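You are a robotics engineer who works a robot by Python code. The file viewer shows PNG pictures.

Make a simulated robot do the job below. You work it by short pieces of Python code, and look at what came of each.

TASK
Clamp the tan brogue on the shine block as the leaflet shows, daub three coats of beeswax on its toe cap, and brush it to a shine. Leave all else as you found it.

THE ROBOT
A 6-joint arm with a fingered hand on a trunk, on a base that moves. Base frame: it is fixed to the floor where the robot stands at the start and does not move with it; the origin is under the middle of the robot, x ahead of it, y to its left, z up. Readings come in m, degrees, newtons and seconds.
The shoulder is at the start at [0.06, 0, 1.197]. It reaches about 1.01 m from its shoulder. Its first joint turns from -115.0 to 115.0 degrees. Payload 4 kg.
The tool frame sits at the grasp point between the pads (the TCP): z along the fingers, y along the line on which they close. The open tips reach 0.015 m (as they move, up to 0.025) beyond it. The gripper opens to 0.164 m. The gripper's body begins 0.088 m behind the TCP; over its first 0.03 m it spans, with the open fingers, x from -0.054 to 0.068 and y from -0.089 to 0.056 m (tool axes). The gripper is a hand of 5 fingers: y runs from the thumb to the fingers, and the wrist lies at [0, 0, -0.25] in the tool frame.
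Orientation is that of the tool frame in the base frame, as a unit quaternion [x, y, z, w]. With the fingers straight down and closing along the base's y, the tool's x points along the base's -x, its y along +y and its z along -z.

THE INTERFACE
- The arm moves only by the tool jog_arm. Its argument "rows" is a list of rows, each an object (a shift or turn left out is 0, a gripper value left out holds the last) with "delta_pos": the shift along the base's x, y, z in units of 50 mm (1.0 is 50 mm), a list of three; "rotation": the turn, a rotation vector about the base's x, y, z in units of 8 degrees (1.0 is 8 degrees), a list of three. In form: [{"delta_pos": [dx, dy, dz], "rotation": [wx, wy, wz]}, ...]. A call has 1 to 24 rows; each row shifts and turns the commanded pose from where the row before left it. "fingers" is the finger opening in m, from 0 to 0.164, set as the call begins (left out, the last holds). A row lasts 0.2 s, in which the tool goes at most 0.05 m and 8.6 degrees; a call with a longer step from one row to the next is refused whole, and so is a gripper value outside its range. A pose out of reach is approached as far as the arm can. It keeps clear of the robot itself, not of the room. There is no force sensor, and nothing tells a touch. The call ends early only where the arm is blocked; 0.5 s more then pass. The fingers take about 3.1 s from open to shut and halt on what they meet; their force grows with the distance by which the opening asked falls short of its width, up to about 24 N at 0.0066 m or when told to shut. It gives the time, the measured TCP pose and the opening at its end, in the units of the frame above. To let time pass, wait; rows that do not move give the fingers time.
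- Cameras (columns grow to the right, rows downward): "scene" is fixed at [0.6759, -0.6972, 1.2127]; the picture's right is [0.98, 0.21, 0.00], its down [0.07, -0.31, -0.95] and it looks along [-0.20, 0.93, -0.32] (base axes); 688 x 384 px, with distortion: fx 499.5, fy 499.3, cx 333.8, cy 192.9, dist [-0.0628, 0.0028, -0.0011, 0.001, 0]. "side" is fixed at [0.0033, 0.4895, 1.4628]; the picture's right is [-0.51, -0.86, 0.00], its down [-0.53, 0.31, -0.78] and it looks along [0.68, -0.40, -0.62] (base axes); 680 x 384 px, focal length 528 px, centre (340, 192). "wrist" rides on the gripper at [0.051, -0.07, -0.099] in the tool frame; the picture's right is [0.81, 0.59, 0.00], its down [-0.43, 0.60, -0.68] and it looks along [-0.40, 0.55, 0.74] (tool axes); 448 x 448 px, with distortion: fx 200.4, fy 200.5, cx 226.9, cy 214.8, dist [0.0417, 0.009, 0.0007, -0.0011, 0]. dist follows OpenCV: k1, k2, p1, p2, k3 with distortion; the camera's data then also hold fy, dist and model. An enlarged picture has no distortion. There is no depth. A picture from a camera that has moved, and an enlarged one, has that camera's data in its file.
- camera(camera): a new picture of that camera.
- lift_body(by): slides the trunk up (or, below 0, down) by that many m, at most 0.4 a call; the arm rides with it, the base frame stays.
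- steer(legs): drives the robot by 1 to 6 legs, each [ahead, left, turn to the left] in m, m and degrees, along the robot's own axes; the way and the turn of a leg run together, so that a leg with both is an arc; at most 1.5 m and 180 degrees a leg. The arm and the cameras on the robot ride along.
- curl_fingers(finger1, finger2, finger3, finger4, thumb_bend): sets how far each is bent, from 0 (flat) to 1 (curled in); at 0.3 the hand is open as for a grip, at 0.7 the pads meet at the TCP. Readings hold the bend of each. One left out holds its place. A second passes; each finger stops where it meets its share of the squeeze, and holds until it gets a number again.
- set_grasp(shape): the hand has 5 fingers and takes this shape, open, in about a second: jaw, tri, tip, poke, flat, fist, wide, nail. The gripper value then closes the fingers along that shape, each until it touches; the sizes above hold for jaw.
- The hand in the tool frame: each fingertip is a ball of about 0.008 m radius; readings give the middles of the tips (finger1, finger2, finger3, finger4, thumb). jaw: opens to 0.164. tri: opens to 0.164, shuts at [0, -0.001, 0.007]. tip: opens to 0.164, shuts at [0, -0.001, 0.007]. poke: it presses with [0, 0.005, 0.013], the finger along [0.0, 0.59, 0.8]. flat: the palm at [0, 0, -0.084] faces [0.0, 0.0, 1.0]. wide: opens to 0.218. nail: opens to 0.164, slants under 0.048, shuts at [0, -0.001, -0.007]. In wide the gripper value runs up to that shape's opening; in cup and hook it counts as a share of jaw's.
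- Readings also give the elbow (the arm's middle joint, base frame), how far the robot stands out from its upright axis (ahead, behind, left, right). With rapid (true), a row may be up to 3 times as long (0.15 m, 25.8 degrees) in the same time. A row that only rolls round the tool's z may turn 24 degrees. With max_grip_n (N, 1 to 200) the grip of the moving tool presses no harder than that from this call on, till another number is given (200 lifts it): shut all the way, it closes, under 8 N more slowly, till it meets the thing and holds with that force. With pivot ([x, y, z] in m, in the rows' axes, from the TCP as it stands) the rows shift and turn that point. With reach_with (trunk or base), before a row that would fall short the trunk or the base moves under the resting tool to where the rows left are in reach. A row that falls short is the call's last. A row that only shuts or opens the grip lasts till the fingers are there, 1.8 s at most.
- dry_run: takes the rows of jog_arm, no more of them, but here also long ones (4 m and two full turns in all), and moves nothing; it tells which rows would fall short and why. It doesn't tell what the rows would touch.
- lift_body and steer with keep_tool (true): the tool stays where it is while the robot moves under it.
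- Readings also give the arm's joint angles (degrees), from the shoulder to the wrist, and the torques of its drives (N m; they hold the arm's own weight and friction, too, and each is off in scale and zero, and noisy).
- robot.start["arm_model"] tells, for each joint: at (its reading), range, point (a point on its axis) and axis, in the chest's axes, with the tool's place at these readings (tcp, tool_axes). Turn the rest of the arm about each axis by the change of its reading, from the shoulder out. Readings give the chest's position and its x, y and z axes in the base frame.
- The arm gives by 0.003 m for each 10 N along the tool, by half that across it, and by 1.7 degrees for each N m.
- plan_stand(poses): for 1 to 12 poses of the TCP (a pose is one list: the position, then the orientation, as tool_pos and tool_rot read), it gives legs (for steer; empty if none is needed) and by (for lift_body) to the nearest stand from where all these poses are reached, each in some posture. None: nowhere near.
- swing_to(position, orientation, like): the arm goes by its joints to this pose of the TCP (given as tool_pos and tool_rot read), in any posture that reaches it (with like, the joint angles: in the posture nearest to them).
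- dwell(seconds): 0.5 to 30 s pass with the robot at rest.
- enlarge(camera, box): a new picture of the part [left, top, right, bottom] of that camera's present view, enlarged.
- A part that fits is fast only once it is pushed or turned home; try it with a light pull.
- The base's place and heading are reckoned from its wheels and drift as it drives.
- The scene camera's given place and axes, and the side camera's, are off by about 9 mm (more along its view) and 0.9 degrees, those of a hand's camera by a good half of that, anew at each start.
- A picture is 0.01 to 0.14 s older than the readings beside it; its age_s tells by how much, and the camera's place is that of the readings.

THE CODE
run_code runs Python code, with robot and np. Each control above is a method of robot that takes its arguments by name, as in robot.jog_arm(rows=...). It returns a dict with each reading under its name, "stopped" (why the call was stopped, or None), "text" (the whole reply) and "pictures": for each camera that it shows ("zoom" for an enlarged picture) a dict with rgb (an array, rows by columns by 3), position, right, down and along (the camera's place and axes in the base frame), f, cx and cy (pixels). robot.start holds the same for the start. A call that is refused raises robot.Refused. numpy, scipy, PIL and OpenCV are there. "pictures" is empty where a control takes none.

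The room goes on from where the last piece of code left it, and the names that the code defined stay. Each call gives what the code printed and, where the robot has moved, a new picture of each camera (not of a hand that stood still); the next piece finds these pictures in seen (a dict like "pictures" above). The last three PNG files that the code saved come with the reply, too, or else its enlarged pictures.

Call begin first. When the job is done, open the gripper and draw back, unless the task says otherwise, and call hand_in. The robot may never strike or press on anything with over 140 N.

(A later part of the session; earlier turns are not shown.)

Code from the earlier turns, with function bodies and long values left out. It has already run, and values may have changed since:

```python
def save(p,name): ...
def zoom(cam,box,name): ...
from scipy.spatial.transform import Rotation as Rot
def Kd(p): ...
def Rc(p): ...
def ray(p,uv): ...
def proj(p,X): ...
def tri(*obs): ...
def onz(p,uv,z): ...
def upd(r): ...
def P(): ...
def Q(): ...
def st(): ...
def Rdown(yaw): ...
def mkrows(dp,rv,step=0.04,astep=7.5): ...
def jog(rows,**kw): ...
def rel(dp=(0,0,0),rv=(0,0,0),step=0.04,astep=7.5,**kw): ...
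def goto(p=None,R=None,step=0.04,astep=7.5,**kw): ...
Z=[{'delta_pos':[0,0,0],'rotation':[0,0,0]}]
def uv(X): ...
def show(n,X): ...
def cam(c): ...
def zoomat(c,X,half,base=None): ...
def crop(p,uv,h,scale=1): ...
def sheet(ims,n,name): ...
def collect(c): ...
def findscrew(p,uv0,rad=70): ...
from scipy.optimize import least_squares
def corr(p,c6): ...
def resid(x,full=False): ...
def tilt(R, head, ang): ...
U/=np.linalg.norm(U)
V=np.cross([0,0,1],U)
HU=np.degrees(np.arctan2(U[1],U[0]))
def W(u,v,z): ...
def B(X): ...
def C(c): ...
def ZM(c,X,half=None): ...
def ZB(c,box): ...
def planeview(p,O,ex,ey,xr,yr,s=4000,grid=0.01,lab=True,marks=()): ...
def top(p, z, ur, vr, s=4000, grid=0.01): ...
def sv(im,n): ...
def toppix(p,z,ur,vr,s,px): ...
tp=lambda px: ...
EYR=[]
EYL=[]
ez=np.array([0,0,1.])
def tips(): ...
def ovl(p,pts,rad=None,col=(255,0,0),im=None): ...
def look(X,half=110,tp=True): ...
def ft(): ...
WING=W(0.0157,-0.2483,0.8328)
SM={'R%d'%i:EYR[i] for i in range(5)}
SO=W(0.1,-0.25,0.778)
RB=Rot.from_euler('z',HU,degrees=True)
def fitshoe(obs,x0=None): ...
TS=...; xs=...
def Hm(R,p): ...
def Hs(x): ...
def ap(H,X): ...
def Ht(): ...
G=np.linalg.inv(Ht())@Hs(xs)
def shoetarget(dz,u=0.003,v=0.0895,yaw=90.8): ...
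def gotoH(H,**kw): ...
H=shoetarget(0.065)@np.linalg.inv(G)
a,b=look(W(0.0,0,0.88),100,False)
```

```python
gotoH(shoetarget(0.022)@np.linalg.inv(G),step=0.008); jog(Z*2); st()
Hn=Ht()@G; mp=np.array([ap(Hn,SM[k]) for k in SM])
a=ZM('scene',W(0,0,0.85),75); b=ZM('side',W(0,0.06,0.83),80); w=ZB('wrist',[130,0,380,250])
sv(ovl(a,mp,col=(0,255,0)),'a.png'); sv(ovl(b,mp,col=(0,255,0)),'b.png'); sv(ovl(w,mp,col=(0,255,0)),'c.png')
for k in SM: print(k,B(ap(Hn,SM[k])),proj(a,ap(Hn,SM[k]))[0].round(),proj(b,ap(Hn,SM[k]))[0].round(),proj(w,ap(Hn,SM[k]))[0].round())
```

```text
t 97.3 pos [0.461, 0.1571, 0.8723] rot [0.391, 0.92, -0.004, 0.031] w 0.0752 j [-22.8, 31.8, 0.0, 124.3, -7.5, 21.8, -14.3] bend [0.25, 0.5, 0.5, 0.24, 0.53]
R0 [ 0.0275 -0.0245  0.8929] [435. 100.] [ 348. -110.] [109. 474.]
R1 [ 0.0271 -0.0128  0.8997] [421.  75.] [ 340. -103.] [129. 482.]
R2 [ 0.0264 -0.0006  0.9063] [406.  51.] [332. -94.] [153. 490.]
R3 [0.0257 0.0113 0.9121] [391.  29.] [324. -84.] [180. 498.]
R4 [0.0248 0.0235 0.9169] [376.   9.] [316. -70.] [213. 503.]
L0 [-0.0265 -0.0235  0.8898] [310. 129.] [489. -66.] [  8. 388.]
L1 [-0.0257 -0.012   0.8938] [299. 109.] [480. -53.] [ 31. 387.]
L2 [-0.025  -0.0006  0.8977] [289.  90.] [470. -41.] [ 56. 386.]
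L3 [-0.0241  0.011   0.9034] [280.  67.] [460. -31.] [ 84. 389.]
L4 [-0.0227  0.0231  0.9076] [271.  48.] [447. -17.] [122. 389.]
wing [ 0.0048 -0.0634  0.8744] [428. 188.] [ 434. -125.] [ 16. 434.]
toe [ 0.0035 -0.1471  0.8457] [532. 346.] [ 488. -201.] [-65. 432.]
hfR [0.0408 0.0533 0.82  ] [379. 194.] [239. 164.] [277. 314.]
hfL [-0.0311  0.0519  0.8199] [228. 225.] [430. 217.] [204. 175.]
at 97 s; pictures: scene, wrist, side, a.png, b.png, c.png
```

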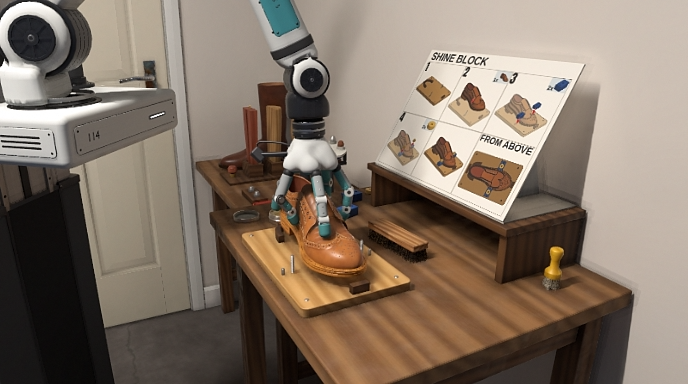

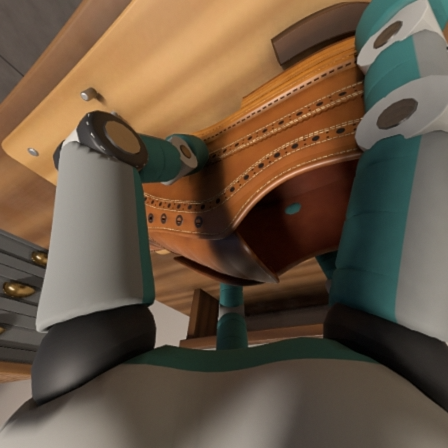

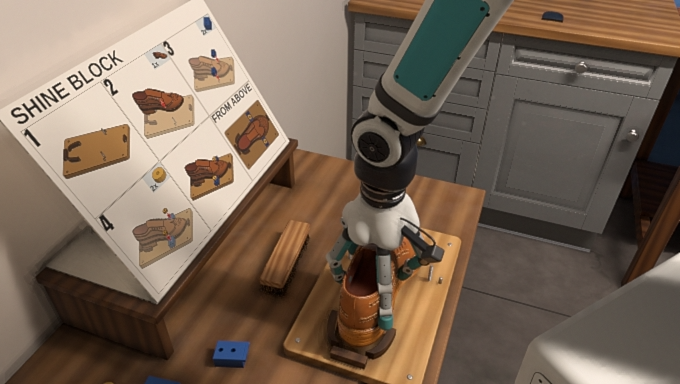

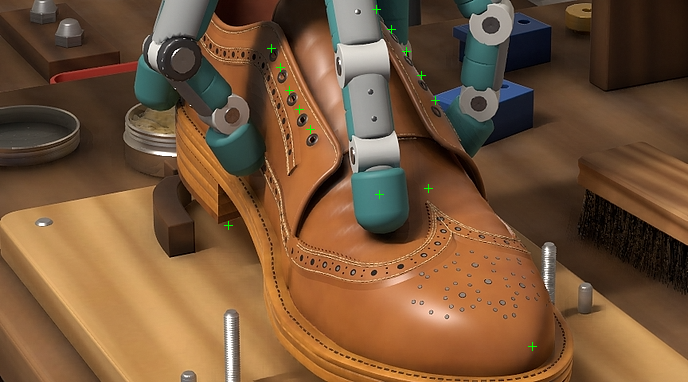

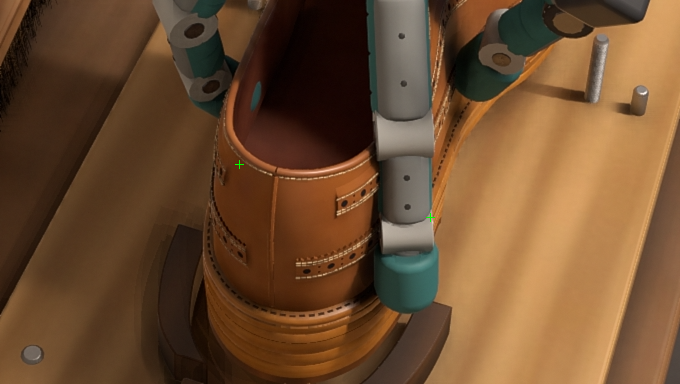

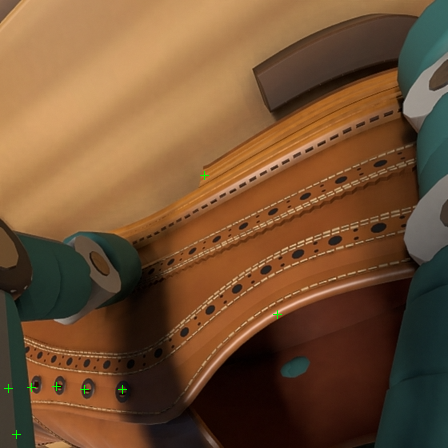

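```python
def x_of(H): R=Rot.from_matrix(H[:3,:3]); return np.r_[ap(H,SO)-SO,R.as_rotvec()]
xs,TS=fitshoe([(a,'L0',(312,139)),(a,'L1',(302,119)),(a,'L2',(292,98)),(a,'L3',(282,76)),(a,'L4',(272,53)),(a,'wing',(428,202)),(a,'hfL',(219,224)),(w,'L1',(35,385)),(w,'L2',(59,385)),(w,'L3',(88,388)),(w,'L4',(123,390)),(w,'hfL',(203,167))],x_of(Hn))
G=np.linalg.inv(Ht())@Hs(xs)
for n,X_ in [('ball',W(0.02,-0.245,0.778)),('heelc',W(0.17,-0.25,0.778)),('toe',SM['toe'])]: print(n,B(TS(X_)))
```

```text
res [ 0.7 -2.2  0.8 -2.5  1.2 -1.3  2.  -2.8  3.4 -0.1  0.6  0.4  2.   1.5
 -0.6 -2.1 -0.2 -2.3 -1.8 -0.8 -0.9 -1.6  1.5 -2.3]
origin [0.0022 0.0229 0.8167] roll,pitch,yaw [ 2.6354 -2.1976 91.2653]
ball [-0.001  -0.0572  0.8138]
heelc [0.0007 0.0928 0.8193]
toe [ 0.0026 -0.1462  0.8368]
at 97 s; pictures: none, as the robot has not moved
```

```python
gotoH(shoetarget(0.019)@np.linalg.inv(G),step=0.003,astep=1.5); jog(Z*3); st()
Hn=Ht()@G; mp=np.array([ap(Hn,SM[k]) for k in SM])
print(B(ap(Hn,W(0.17,-0.25,0.778))))
a=ZM('scene',W(0,-0.02,0.84),80); b=ZM('side',W(0,0.11,0.82),60); w=ZB('wrist',[130,0,380,250])
sv(ovl(a,mp,col=(0,255,0)),'a.png'); sv(ovl(b,mp,col=(0,255,0)),'b.png'); sv(ovl(w,mp,col=(0,255,0)),'c.png')
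```

```text
t 99.2 pos [0.4616, 0.1553, 0.8692] rot [0.394, 0.917, 0.007, 0.06] w 0.0752 j [-23.6, 31.1, 0.0, 126.7, -14.9, 17.3, -6.0] bend [0.25, 0.5, 0.5, 0.24, 0.53]
[0.003  0.0888 0.8134]
at 99 s; pictures: scene, wrist, side, a.png, b.png, c.png
```

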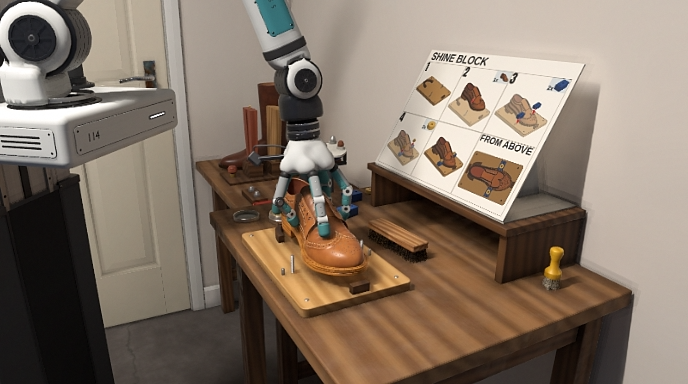

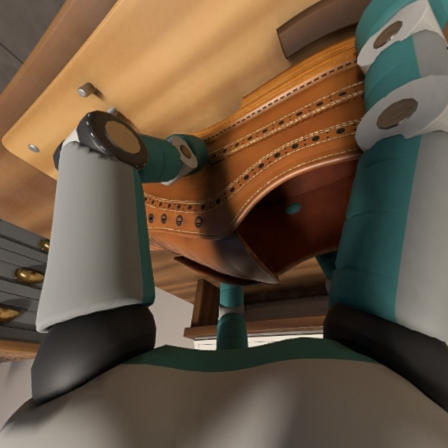

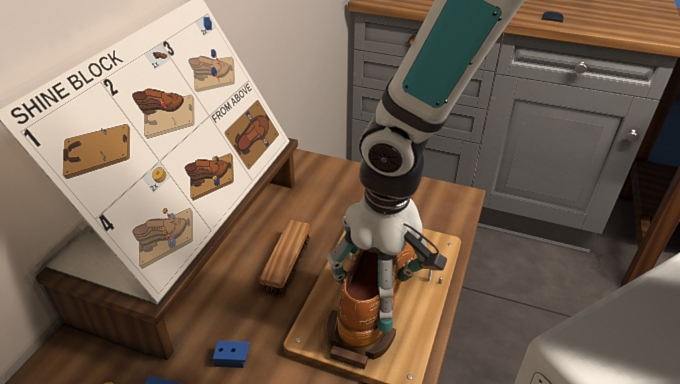

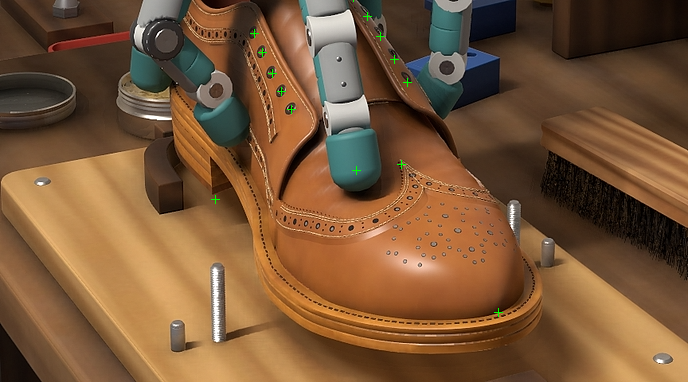

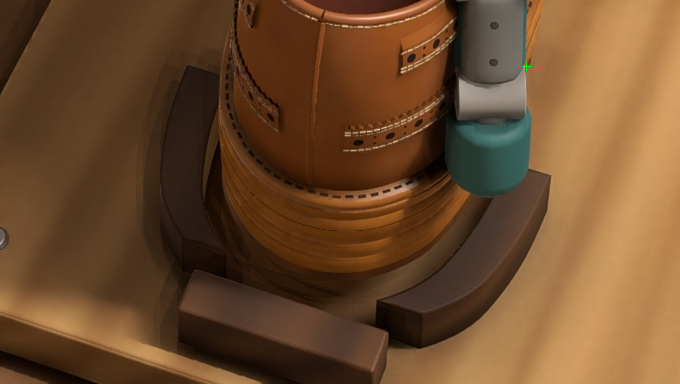

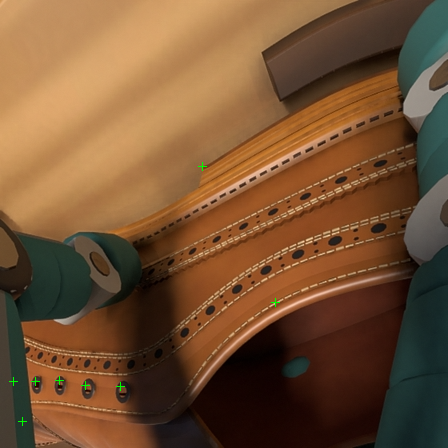

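```python
t0=top(b,0.8125,(-0.06,0.06),(0.07,0.16),4000)
rel([0,0,-0.010],step=0.002); jog(Z*2); st()
b=ZM('side',W(0,0.11,0.82),60)
sheet([t0,top(b,0.8035,(-0.06,0.06),(0.07,0.16),4000)],2,'c.png')
Hn=Ht()@G; mp=np.array([ap(Hn,SM[k]) for k in SM]); print(B(ap(Hn,W(0.17,-0.25,0.778))))
a=ZM('scene',W(0,-0.02,0.83),80)
sv(ovl(a,mp,col=(0,255,0)),'a.png'); sv(b['rgb'],'b.png')
```

```text
t 101.2 pos [0.4618, 0.1558, 0.8603] rot [0.394, 0.917, 0.007, 0.06] w 0.0752 j [-23.6, 32.8, 0.0, 126.3, -16.0, 16.0, -4.7] bend [0.25, 0.5, 0.5, 0.24, 0.53]
[0.0035 0.0891 0.8045]
at 101 s; pictures: scene, wrist, side, c.png, a.png, b.png
```

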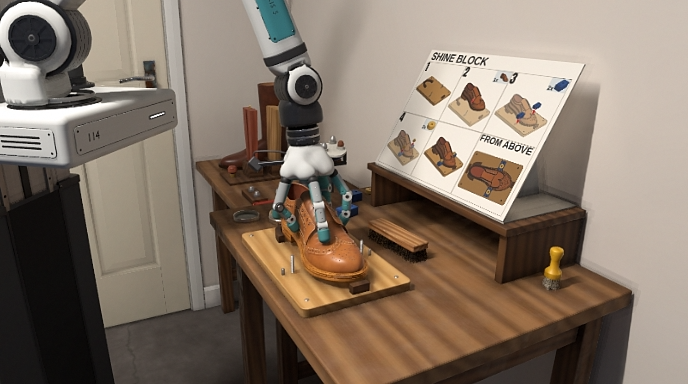

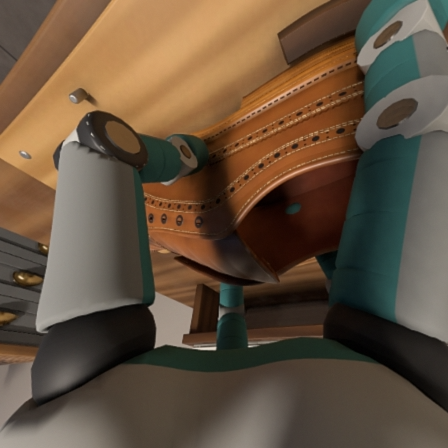

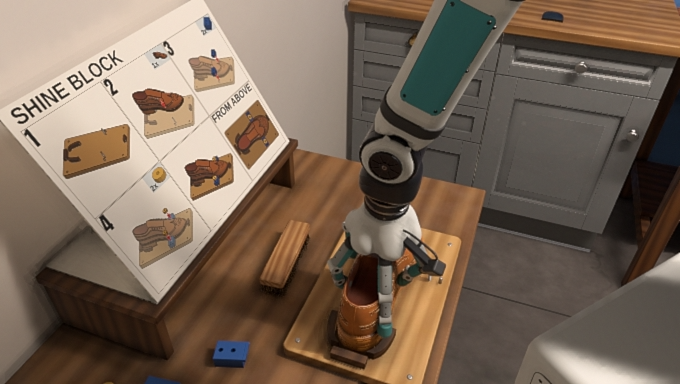

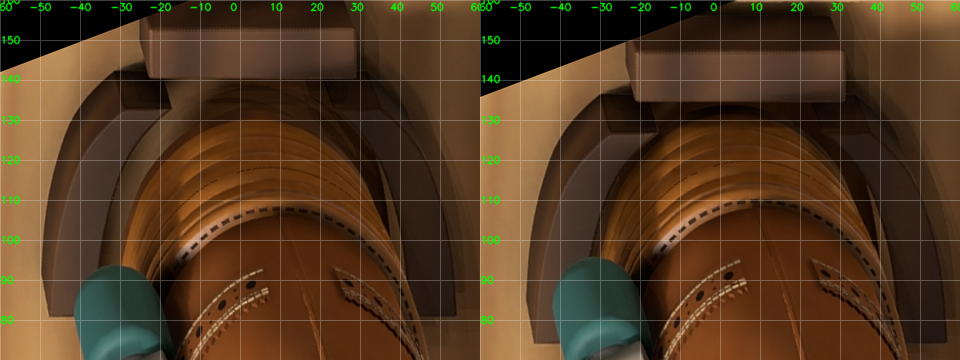

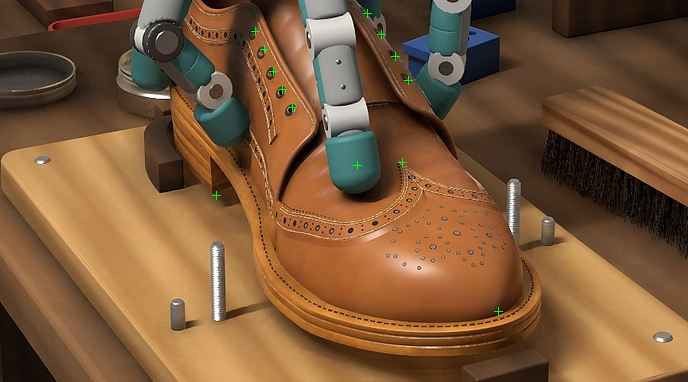

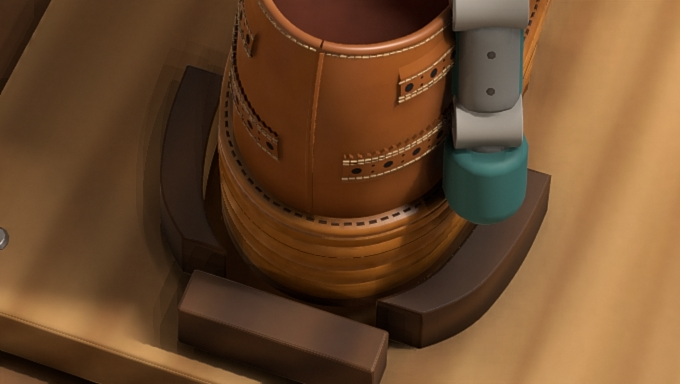

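```python
rel(-0.0005*U+0.001*V+np.array([0,0,-0.0095]),step=0.002); jog(Z*3); st(); ft()
Hn=Ht()@G; mp=np.array([ap(Hn,SM[k]) for k in SM]); print(B(ap(Hn,W(0.17,-0.25,0.778))))
a=ZM('scene',W(0,-0.03,0.82),80); b=ZM('side',W(0,0.11,0.82),60)
sv(ovl(a,mp,col=(0,255,0)),'a.png'); sv(b['rgb'],'b.png')
```

```text
t 103.2 pos [0.4603, 0.1555, 0.8513] rot [0.394, 0.917, 0.007, 0.059] w 0.0753 j [-23.7, 34.2, 0.0, 125.9, -17.0, 15.3, -3.6] bend [0.25, 0.5, 0.49, 0.24, 0.53]
w 0.0753 bend [0.25, 0.5, 0.49, 0.24, 0.53]
[[ 0.0909 -0.0334  0.0042]
 [ 0.028   0.0404  0.0068]
 [-0.0287  0.0407  0.007 ]
 [-0.0932 -0.03    0.003 ]
 [ 0.     -0.0366  0.0045]]
[0.0021 0.0899 0.7956]
at 103 s; pictures: scene, wrist, side, a.png, b.png
```

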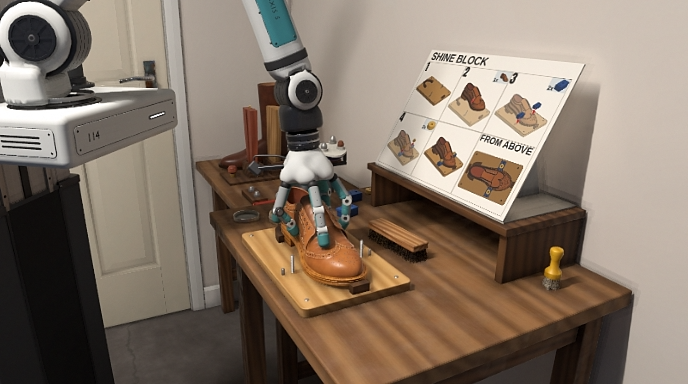

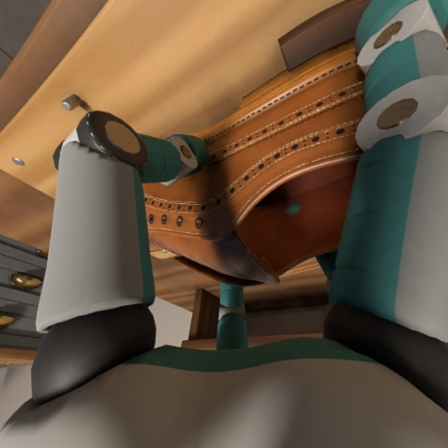

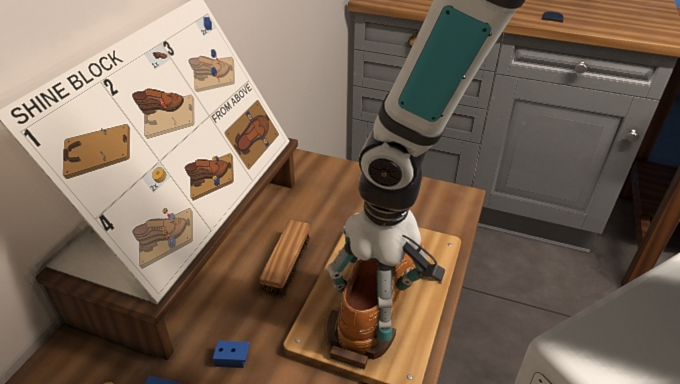

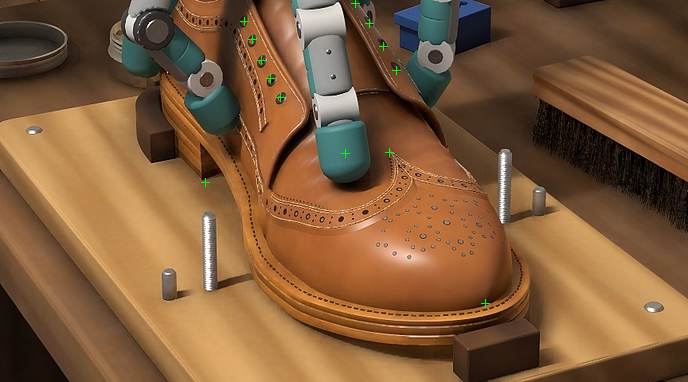

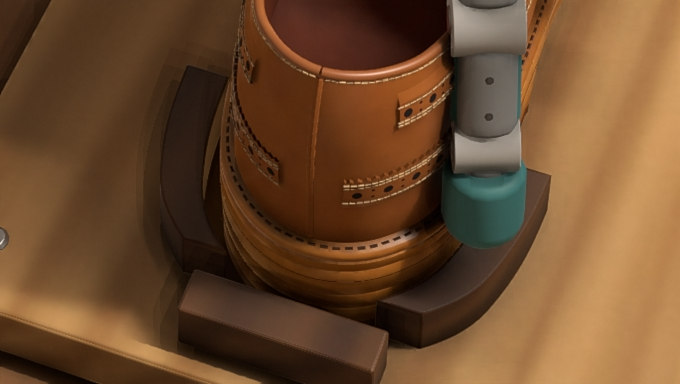

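```python
rel([0,0,-0.0015],step=0.001); jog(Z*2); st(); ft()
jog(Z,fingers=0.115); jog(Z*4); ft(); print(np.array([B(t) for t in tips()]))
a=ZM('scene',W(0,-0.03,0.82),80); b=ZM('side',W(0,0.11,0.82),60)
sv(ovl(a,mp,col=(0,255,0)),'a.png'); sv(b['rgb'],'b.png')
```

```text
t 104.2 pos [0.4605, 0.1557, 0.85] rot [0.394, 0.917, 0.005, 0.06] w 0.0757 j [-23.7, 34.3, 0.0, 125.8, -17.1, 15.3, -3.5] bend [0.25, 0.5, 0.49, 0.24, 0.53]
w 0.0757 bend [0.25, 0.5, 0.49, 0.24, 0.53]
[[ 0.0909 -0.0334  0.0042]
 [ 0.028   0.0404  0.0068]
 [-0.0287  0.0407  0.007 ]
 [-0.0932 -0.03    0.003 ]
 [-0.0009 -0.0371  0.0027]]
w 0.1157 bend [0.0, 0.42, 0.42, 0.0, 0.42]
[[ 0.1135 -0.0372 -0.0123]
 [ 0.039   0.0524  0.0074]
 [-0.0398  0.0531  0.0063]
 [-0.1109 -0.0358 -0.0091]
 [ 0.0001 -0.065   0.0073]]
[[-0.0428  0.1337  0.846 ]
 [ 0.0531  0.0649  0.8398]
 [ 0.0594 -0.0131  0.8493]
 [-0.025  -0.089   0.8667]
 [-0.0609  0.0171  0.8369]]
at 107 s; pictures: scene, wrist, side, a.png, b.png
```

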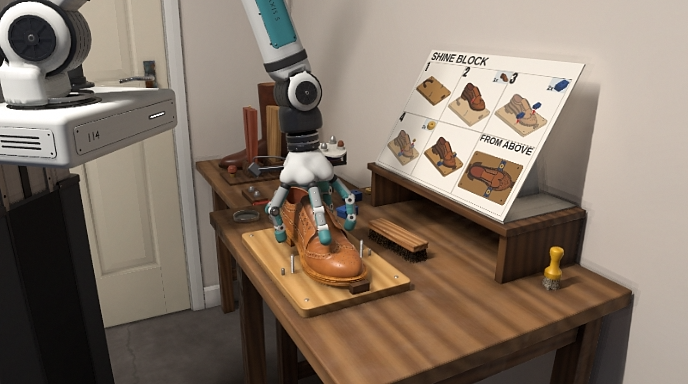

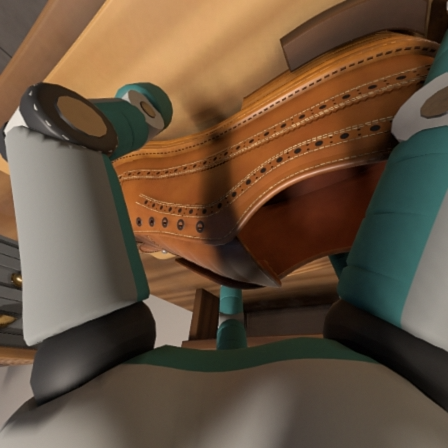

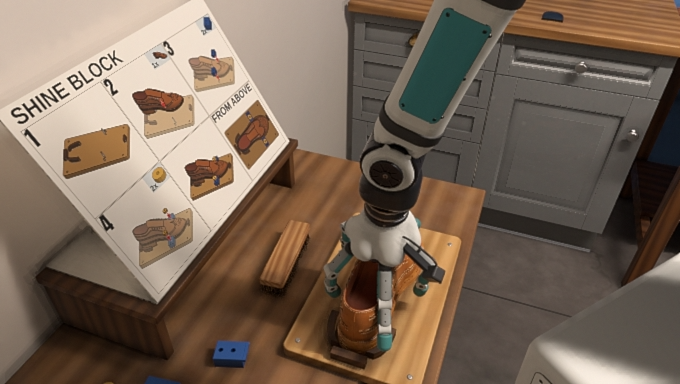

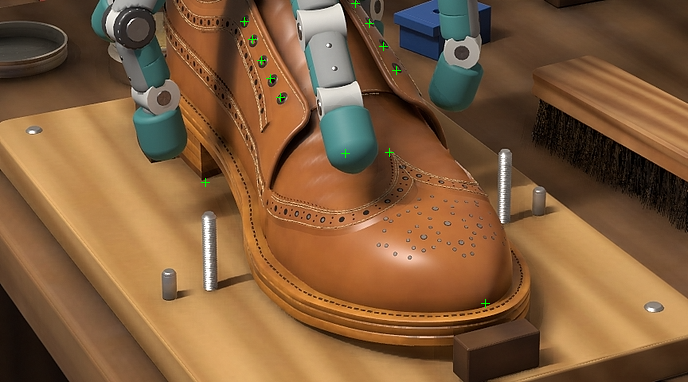

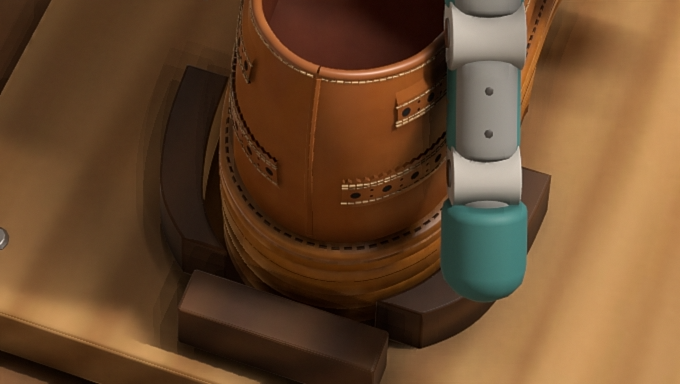

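```python
rel([0,0,0.05],step=0.01); rel([0,0,0.08],step=0.03)
upd(robot.set_grasp(shape='wide'))
goto(W(0.02,-0.045,1.03),tilt(Rdown(76),220,15)); jog(Z*2); st()
w=ZM('wrist',W(0,-0.075,0.81),80); print(B(w['position']))
sv(top(w,0.808,(-0.11,0.11),(-0.17,0.01),3600),'a.png')
w2=ZM('wrist',W(0,0.08,0.81),70)
sv(top(w2,0.812,(-0.11,0.11),(0.0,0.17),3000),'b.png')
```

```text
t 112.9 pos [0.5161, 0.1115, 1.0305] rot [0.123, 0.984, -0.094, -0.09] w 0.2179 j [-16.7, 25.7, 0.0, 103.5, -6.3, 64.7, -55.8] bend [0.08, 0.0, 0.0, 0.08, 0.0]
[-0.0373 -0.0474  1.1485]
at 113 s; pictures: scene, wrist, side, a.png, b.png
```

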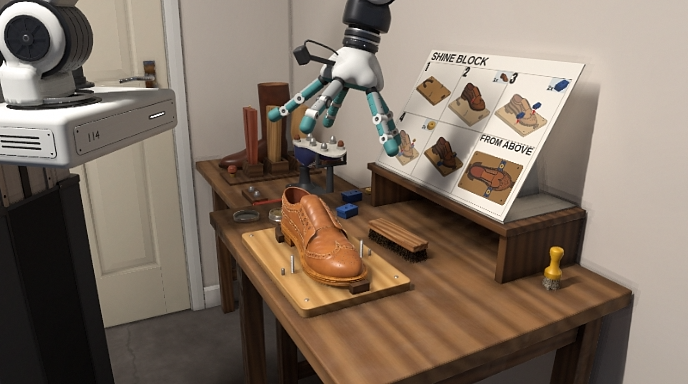

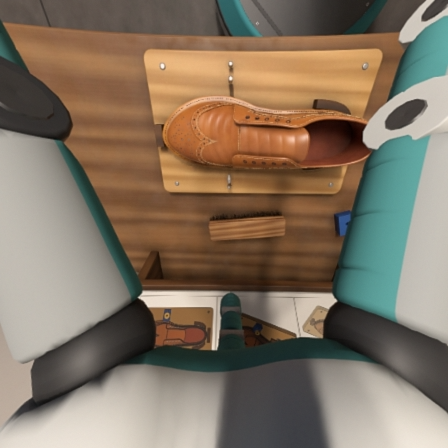

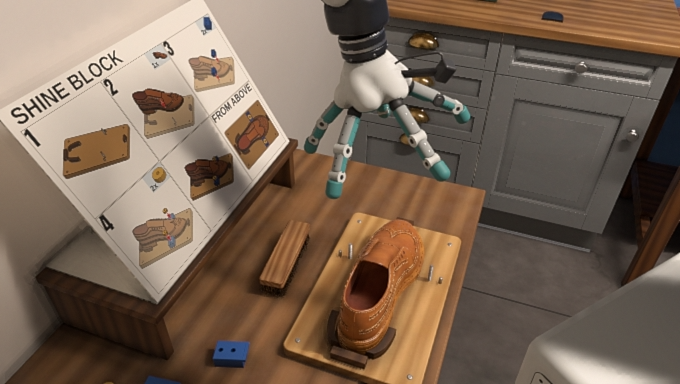

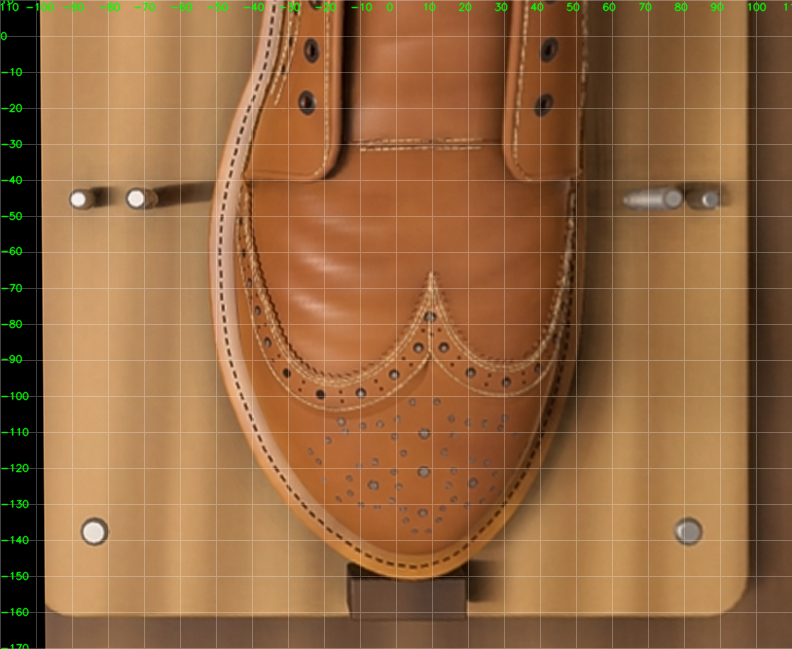

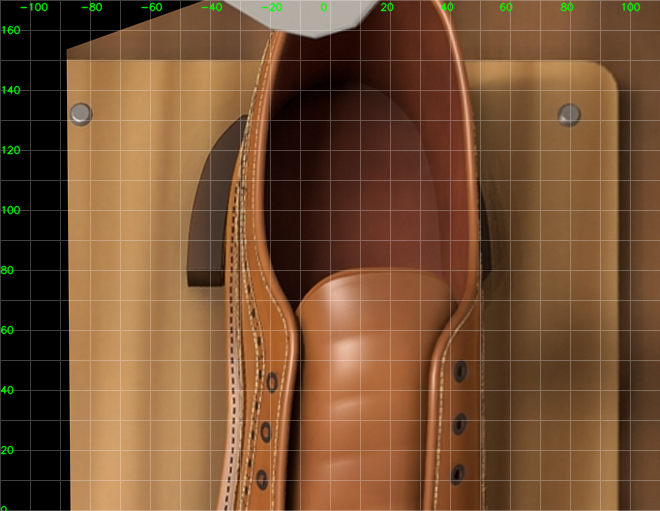

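```python
goto(W(0.10,0.15,1.07),Rdown(76)); goto(W(0.19,0.27,1.07),Rdown(76)); jog(Z*2); st()
w=ZM('wrist',W(0.19,0.28,0.79),75); print(B(w['position']))
sv(top(w,0.796,(0.08,0.36),(0.14,0.38),3000),'a.png')
wA=w
```

```text
t 116.4 pos [0.4494, 0.462, 1.0707] rot [0.121, 0.993, -0.002, 0.002] w 0.2179 j [-50.0, 32.7, 0.0, 84.4, -0.2, 62.7, -26.0] bend [0.08, 0.0, 0.0, 0.08, 0.0]
[0.1024 0.2677 1.1709]
at 116 s; pictures: scene, wrist, side, a.png
```

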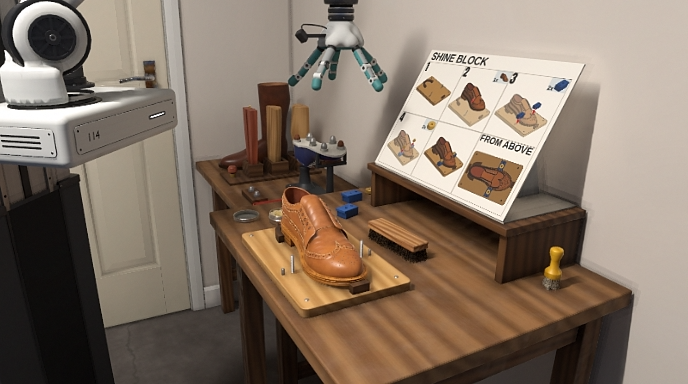

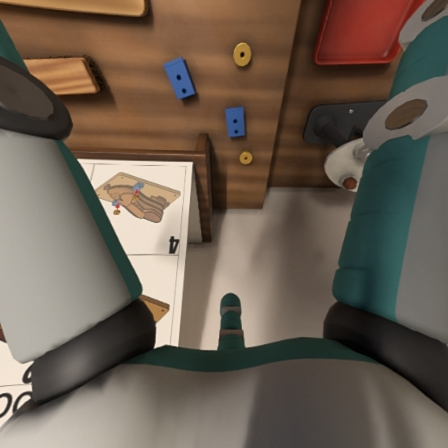

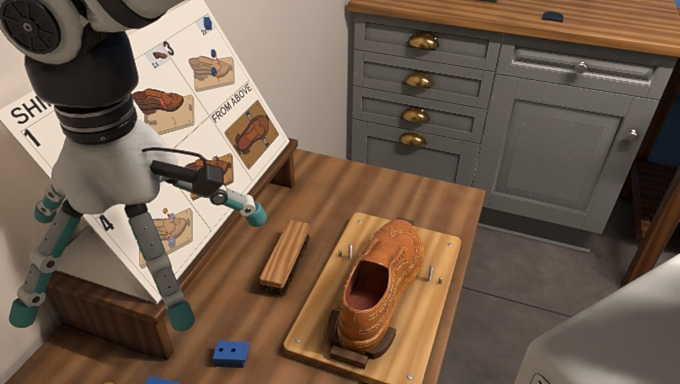

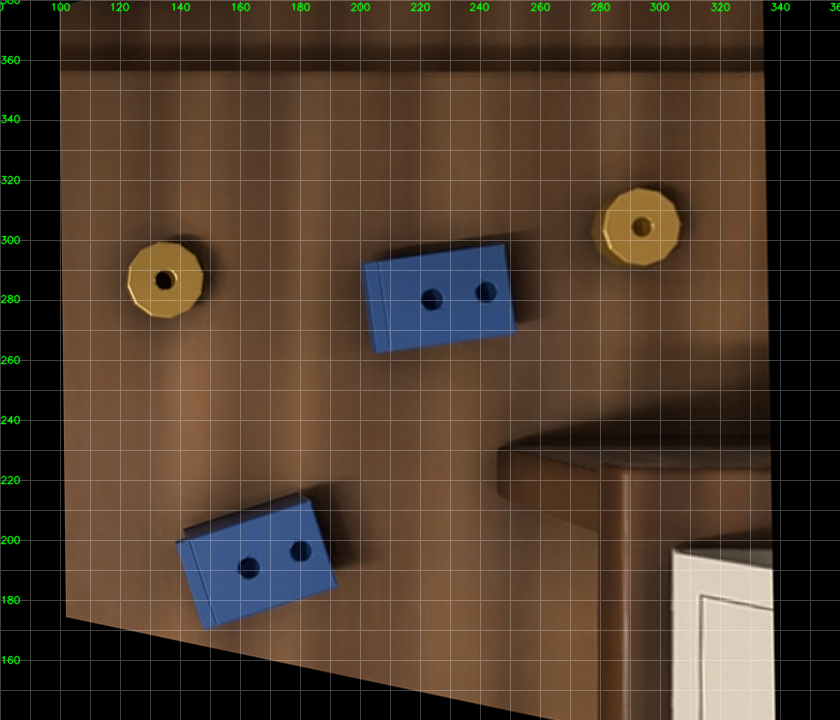

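```python
goto(W(0.19,0.26,1.0),Rdown(76)); jog(Z*2); st()
c1=W(0.166,0.191,0.797); c2=W(0.226,0.28,0.797); n1=W(0.135,0.287,0.787); n2=W(0.298,0.305,0.787)
zs={k:(ZM('wrist',X_),ZM('scene',X_)) for k,X_ in dict(c1=c1,c2=c2,n1=n1,n2=n2).items()}
def around(p,X_,z,h=0.035,s=6000): b=B(X_); return top(p,z,(b[0]-h,b[0]+h),(b[1]-h,b[1]+h),s,0.005)
sheet([around(zs['c1'][0],c1,0.797),around(zs['c2'][0],c2,0.797),around(zs['c1'][1],c1,0.797),around(zs['c2'][1],c2,0.797)],2,'a.png')
sheet([around(zs['n1'][0],n1,0.787,0.025),around(zs['n2'][0],n2,0.787,0.025),around(zs['n1'][1],n1,0.787,0.025),around(zs['n2'][1],n2,0.787,0.025)],2,'b.png')
sheet([crop(zs[k][1],proj(zs[k][1],X_)[0],90,2) for k,X_ in dict(c1=c1,c2=c2,n1=n1,n2=n2).items()],2,'c.png')
```

```text
t 117.7 pos [0.4561, 0.4578, 1.0001] rot [0.121, 0.993, 0.003, 0.001] w 0.2179 j [-48.9, 37.8, 0.0, 87.1, 0.2, 54.7, -27.3] bend [0.08, 0.0, 0.0, 0.08, 0.0]
at 118 s; pictures: scene, wrist, side, a.png, b.png, c.png
```

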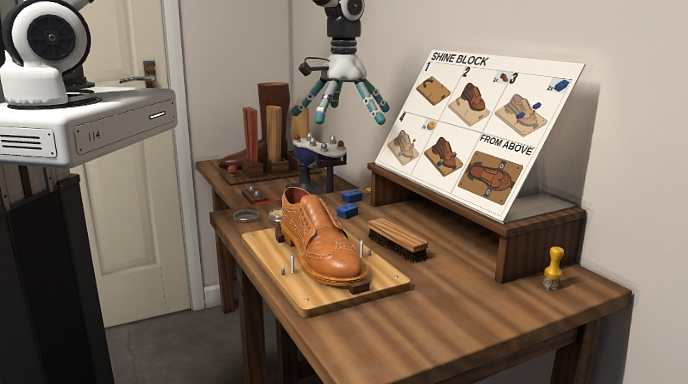

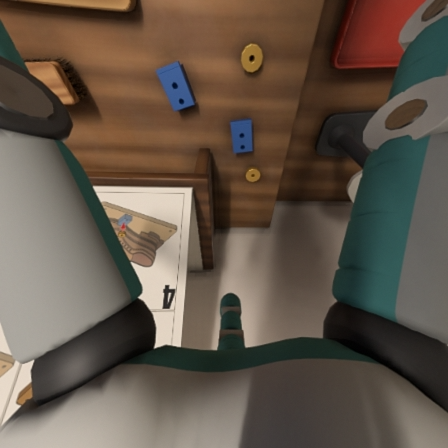

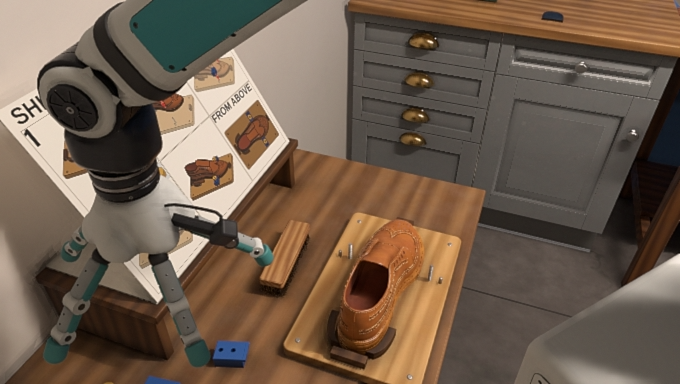

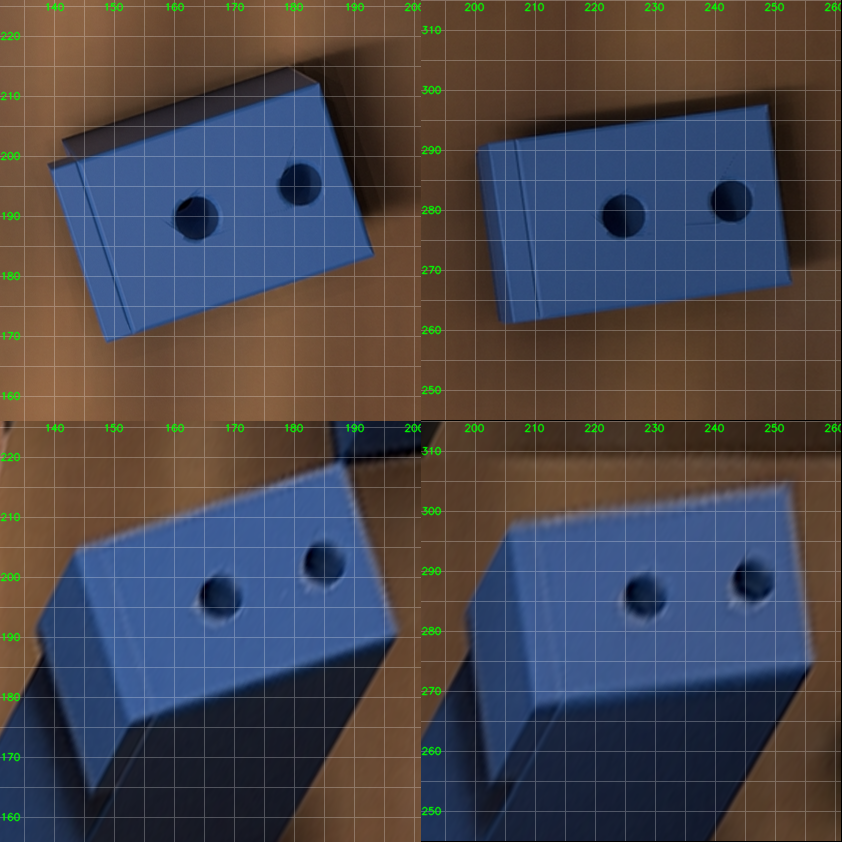

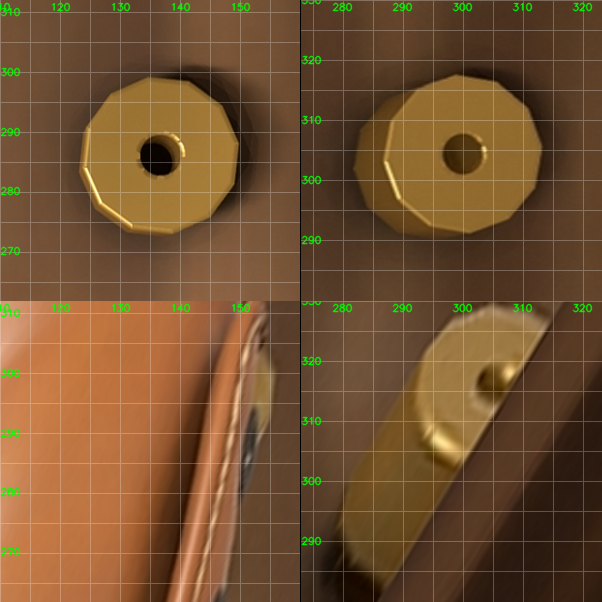

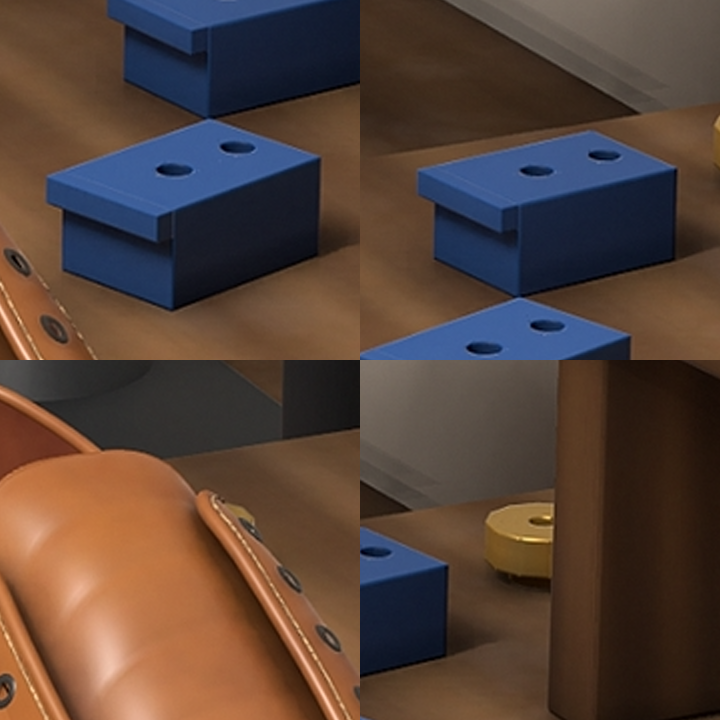

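```python
def tri_top(items):
    return tri(*[(p,proj(p,W(u/1000,v/1000,z))[0]) for p,u,v,z in items])
for n,it in [('c1 s',[(zs['c1'][0],163.6,189.7,.797),(zs['c1'][1],167.7,196.5,.797)]),('c1 p',[(zs['c1'][0],180.9,195.2,.797),(zs['c1'][1],185,202.2,.797)]),
 ('c2 s',[(zs['c2'][0],224.8,279,.797),(zs['c2'][1],228.4,285.9,.797)]),('c2 p',[(zs['c2'][0],242.8,281.5,.797),(zs['c2'][1],246.5,288.5,.797)]),
 ('n2',[(zs['n2'][0],300.2,304.5,.787),(zs['n2'][1],305.7,316.5,.787)]),('c1 corner',[(zs['c1'][0],193.3,183.6,.797),(zs['c1'][1],197.2,190.3,.797)])]:
    X_,e=tri_top(it); print(n,B(X_),e)
# side elevation of clamp 1 on its -v face
e1=(17.3*U+5.5*V); e1/=np.linalg.norm(e1); n_=np.cross(ez,e1)
O=W(0.163,0.1897,0)-0.015*n_
im1=planeview(zs['c1'][1],O,e1,ez,(-0.03,0.035),(0.77,0.81),9000,0.005)
im2=planeview(zs['n2'][1],W(0.2985,0.304,0),np.array(zs['n2'][1]['right']),ez,(-0.02,0.02),(0.77,0.81),9000,0.005)
sheet([im1,im2],2,'a.png')
```

```text
c1 s [0.1636 0.1901 0.7997] [0.0005, 0.0005]
c1 p [0.1807 0.1955 0.7998] [0.0005, 0.0005]
c2 s [0.224  0.2787 0.7998] [0.0003, 0.0003]
c2 p [0.2419 0.2811 0.7998] [0.0004, 0.0004]
n2 [0.2975 0.3037 0.7919] [0.0003, 0.0003]
c1 corner [0.193  0.184  0.7996] [0.0005, 0.0005]
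at 118 s; pictures: a.png
```

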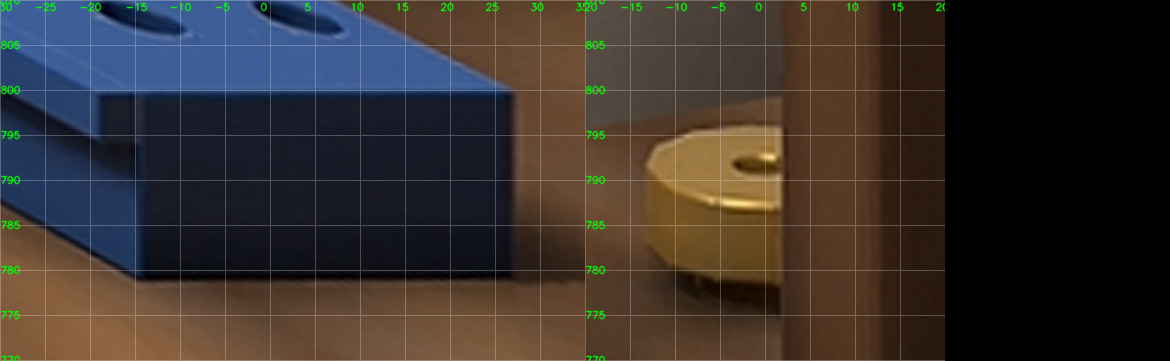

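```python
def welts():
    ims=[]
    for u in (-0.055,0.055):
        goto(W(u+0.075,-0.043,0.985),Rdown(76)); jog(Z*2)
        w=ZM('wrist',W(u*1.25,-0.0455,0.81),55); print(B(w['position']))
        ims.append(top(w,0.8083,(u*1.25-0.033,u*1.25+0.033),(-0.085,-0.015),7000,0.005))
    sheet(ims,2,'a.png')
goto(W(0.12,0.15,1.03),Rdown(76))
welts()
z=ZM('scene',W(-0.055,-0.0455,0.81)); sv(planeview(z,W(-0.051,0,0),-V,ez,(0.0,0.10),(0.785,0.84),7000,0.005),'b.png')
```

```text
[-0.0619 -0.0484  1.0868]
[ 0.0441 -0.0464  1.0853]
at 124 s; pictures: scene, wrist, side, a.png, b.png
```

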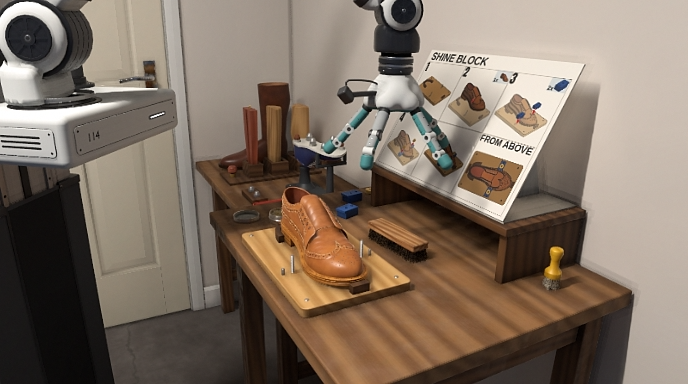

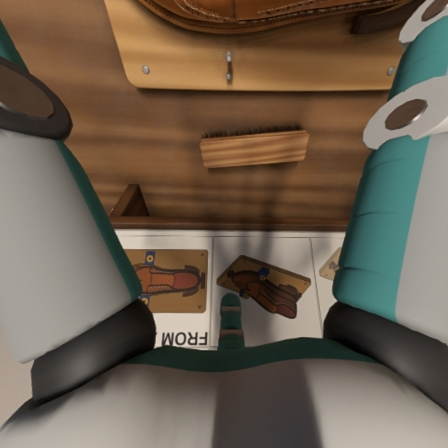

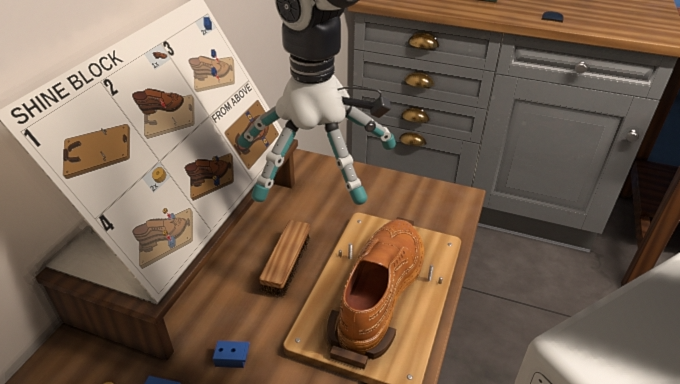

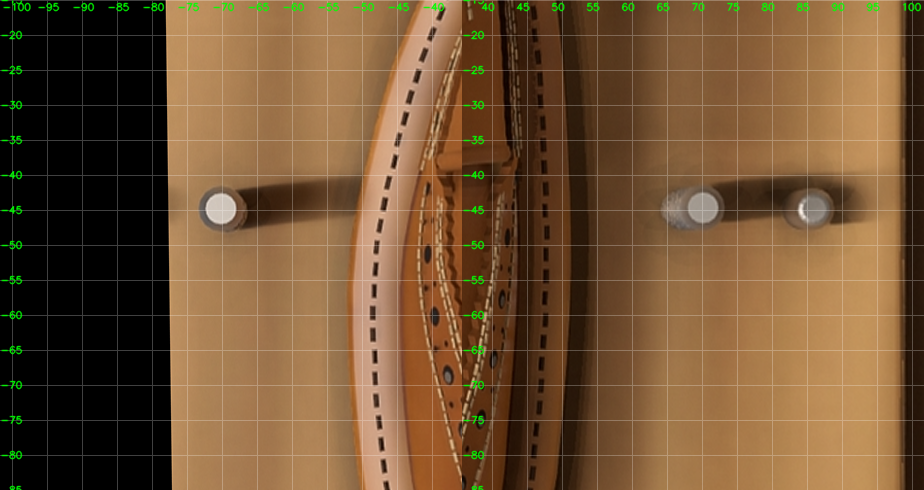

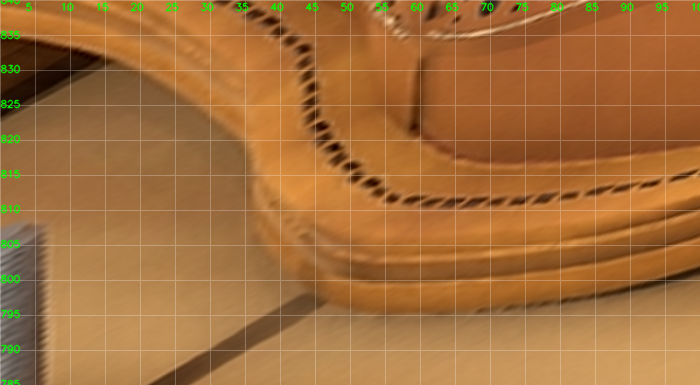

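```python
goto(W(0.03,-0.15,1.03),Rdown(76))
goto(W(0.0,-0.26,1.0),Rdown(100))
upd(robot.set_grasp(shape='tri'))
ims=[]
for c in (0.4,0.55,0.7,0.8,0.9,1.0):
    r=upd(robot.curl_fingers(finger1=c)); r=upd(robot.dwell(seconds=0.5)); print(c,r['bend'],r['fingertips'][0])
    if c>=0.7:
        z=ZM('scene',P()+[0,0,0.04],150); ims.append(z['rgb'][:,150:540])
sheet(ims,2,'a.png')
```

```text
0.4 [0.3, 0.29, 0.3, 0.08, 0.14] [0.0844, -0.0283, 0.0061]
0.55 [0.53, 0.29, 0.3, 0.08, 0.3] [0.0386, -0.0123, 0.0083]
0.7 [0.66, 0.29, 0.3, 0.08, 0.31] [0.0129, -0.0041, 0.0081]
0.8 [0.8, 0.29, 0.3, 0.08, 0.31] [-0.0083, 0.0019, -0.0081]
0.9 [0.9, 0.29, 0.3, 0.08, 0.32] [-0.0167, 0.005, -0.0276]
1.0 [1.0, 0.29, 0.3, 0.08, 0.32] [-0.0196, 0.0072, -0.0469]
at 138 s; pictures: scene, wrist, side, a.png
```

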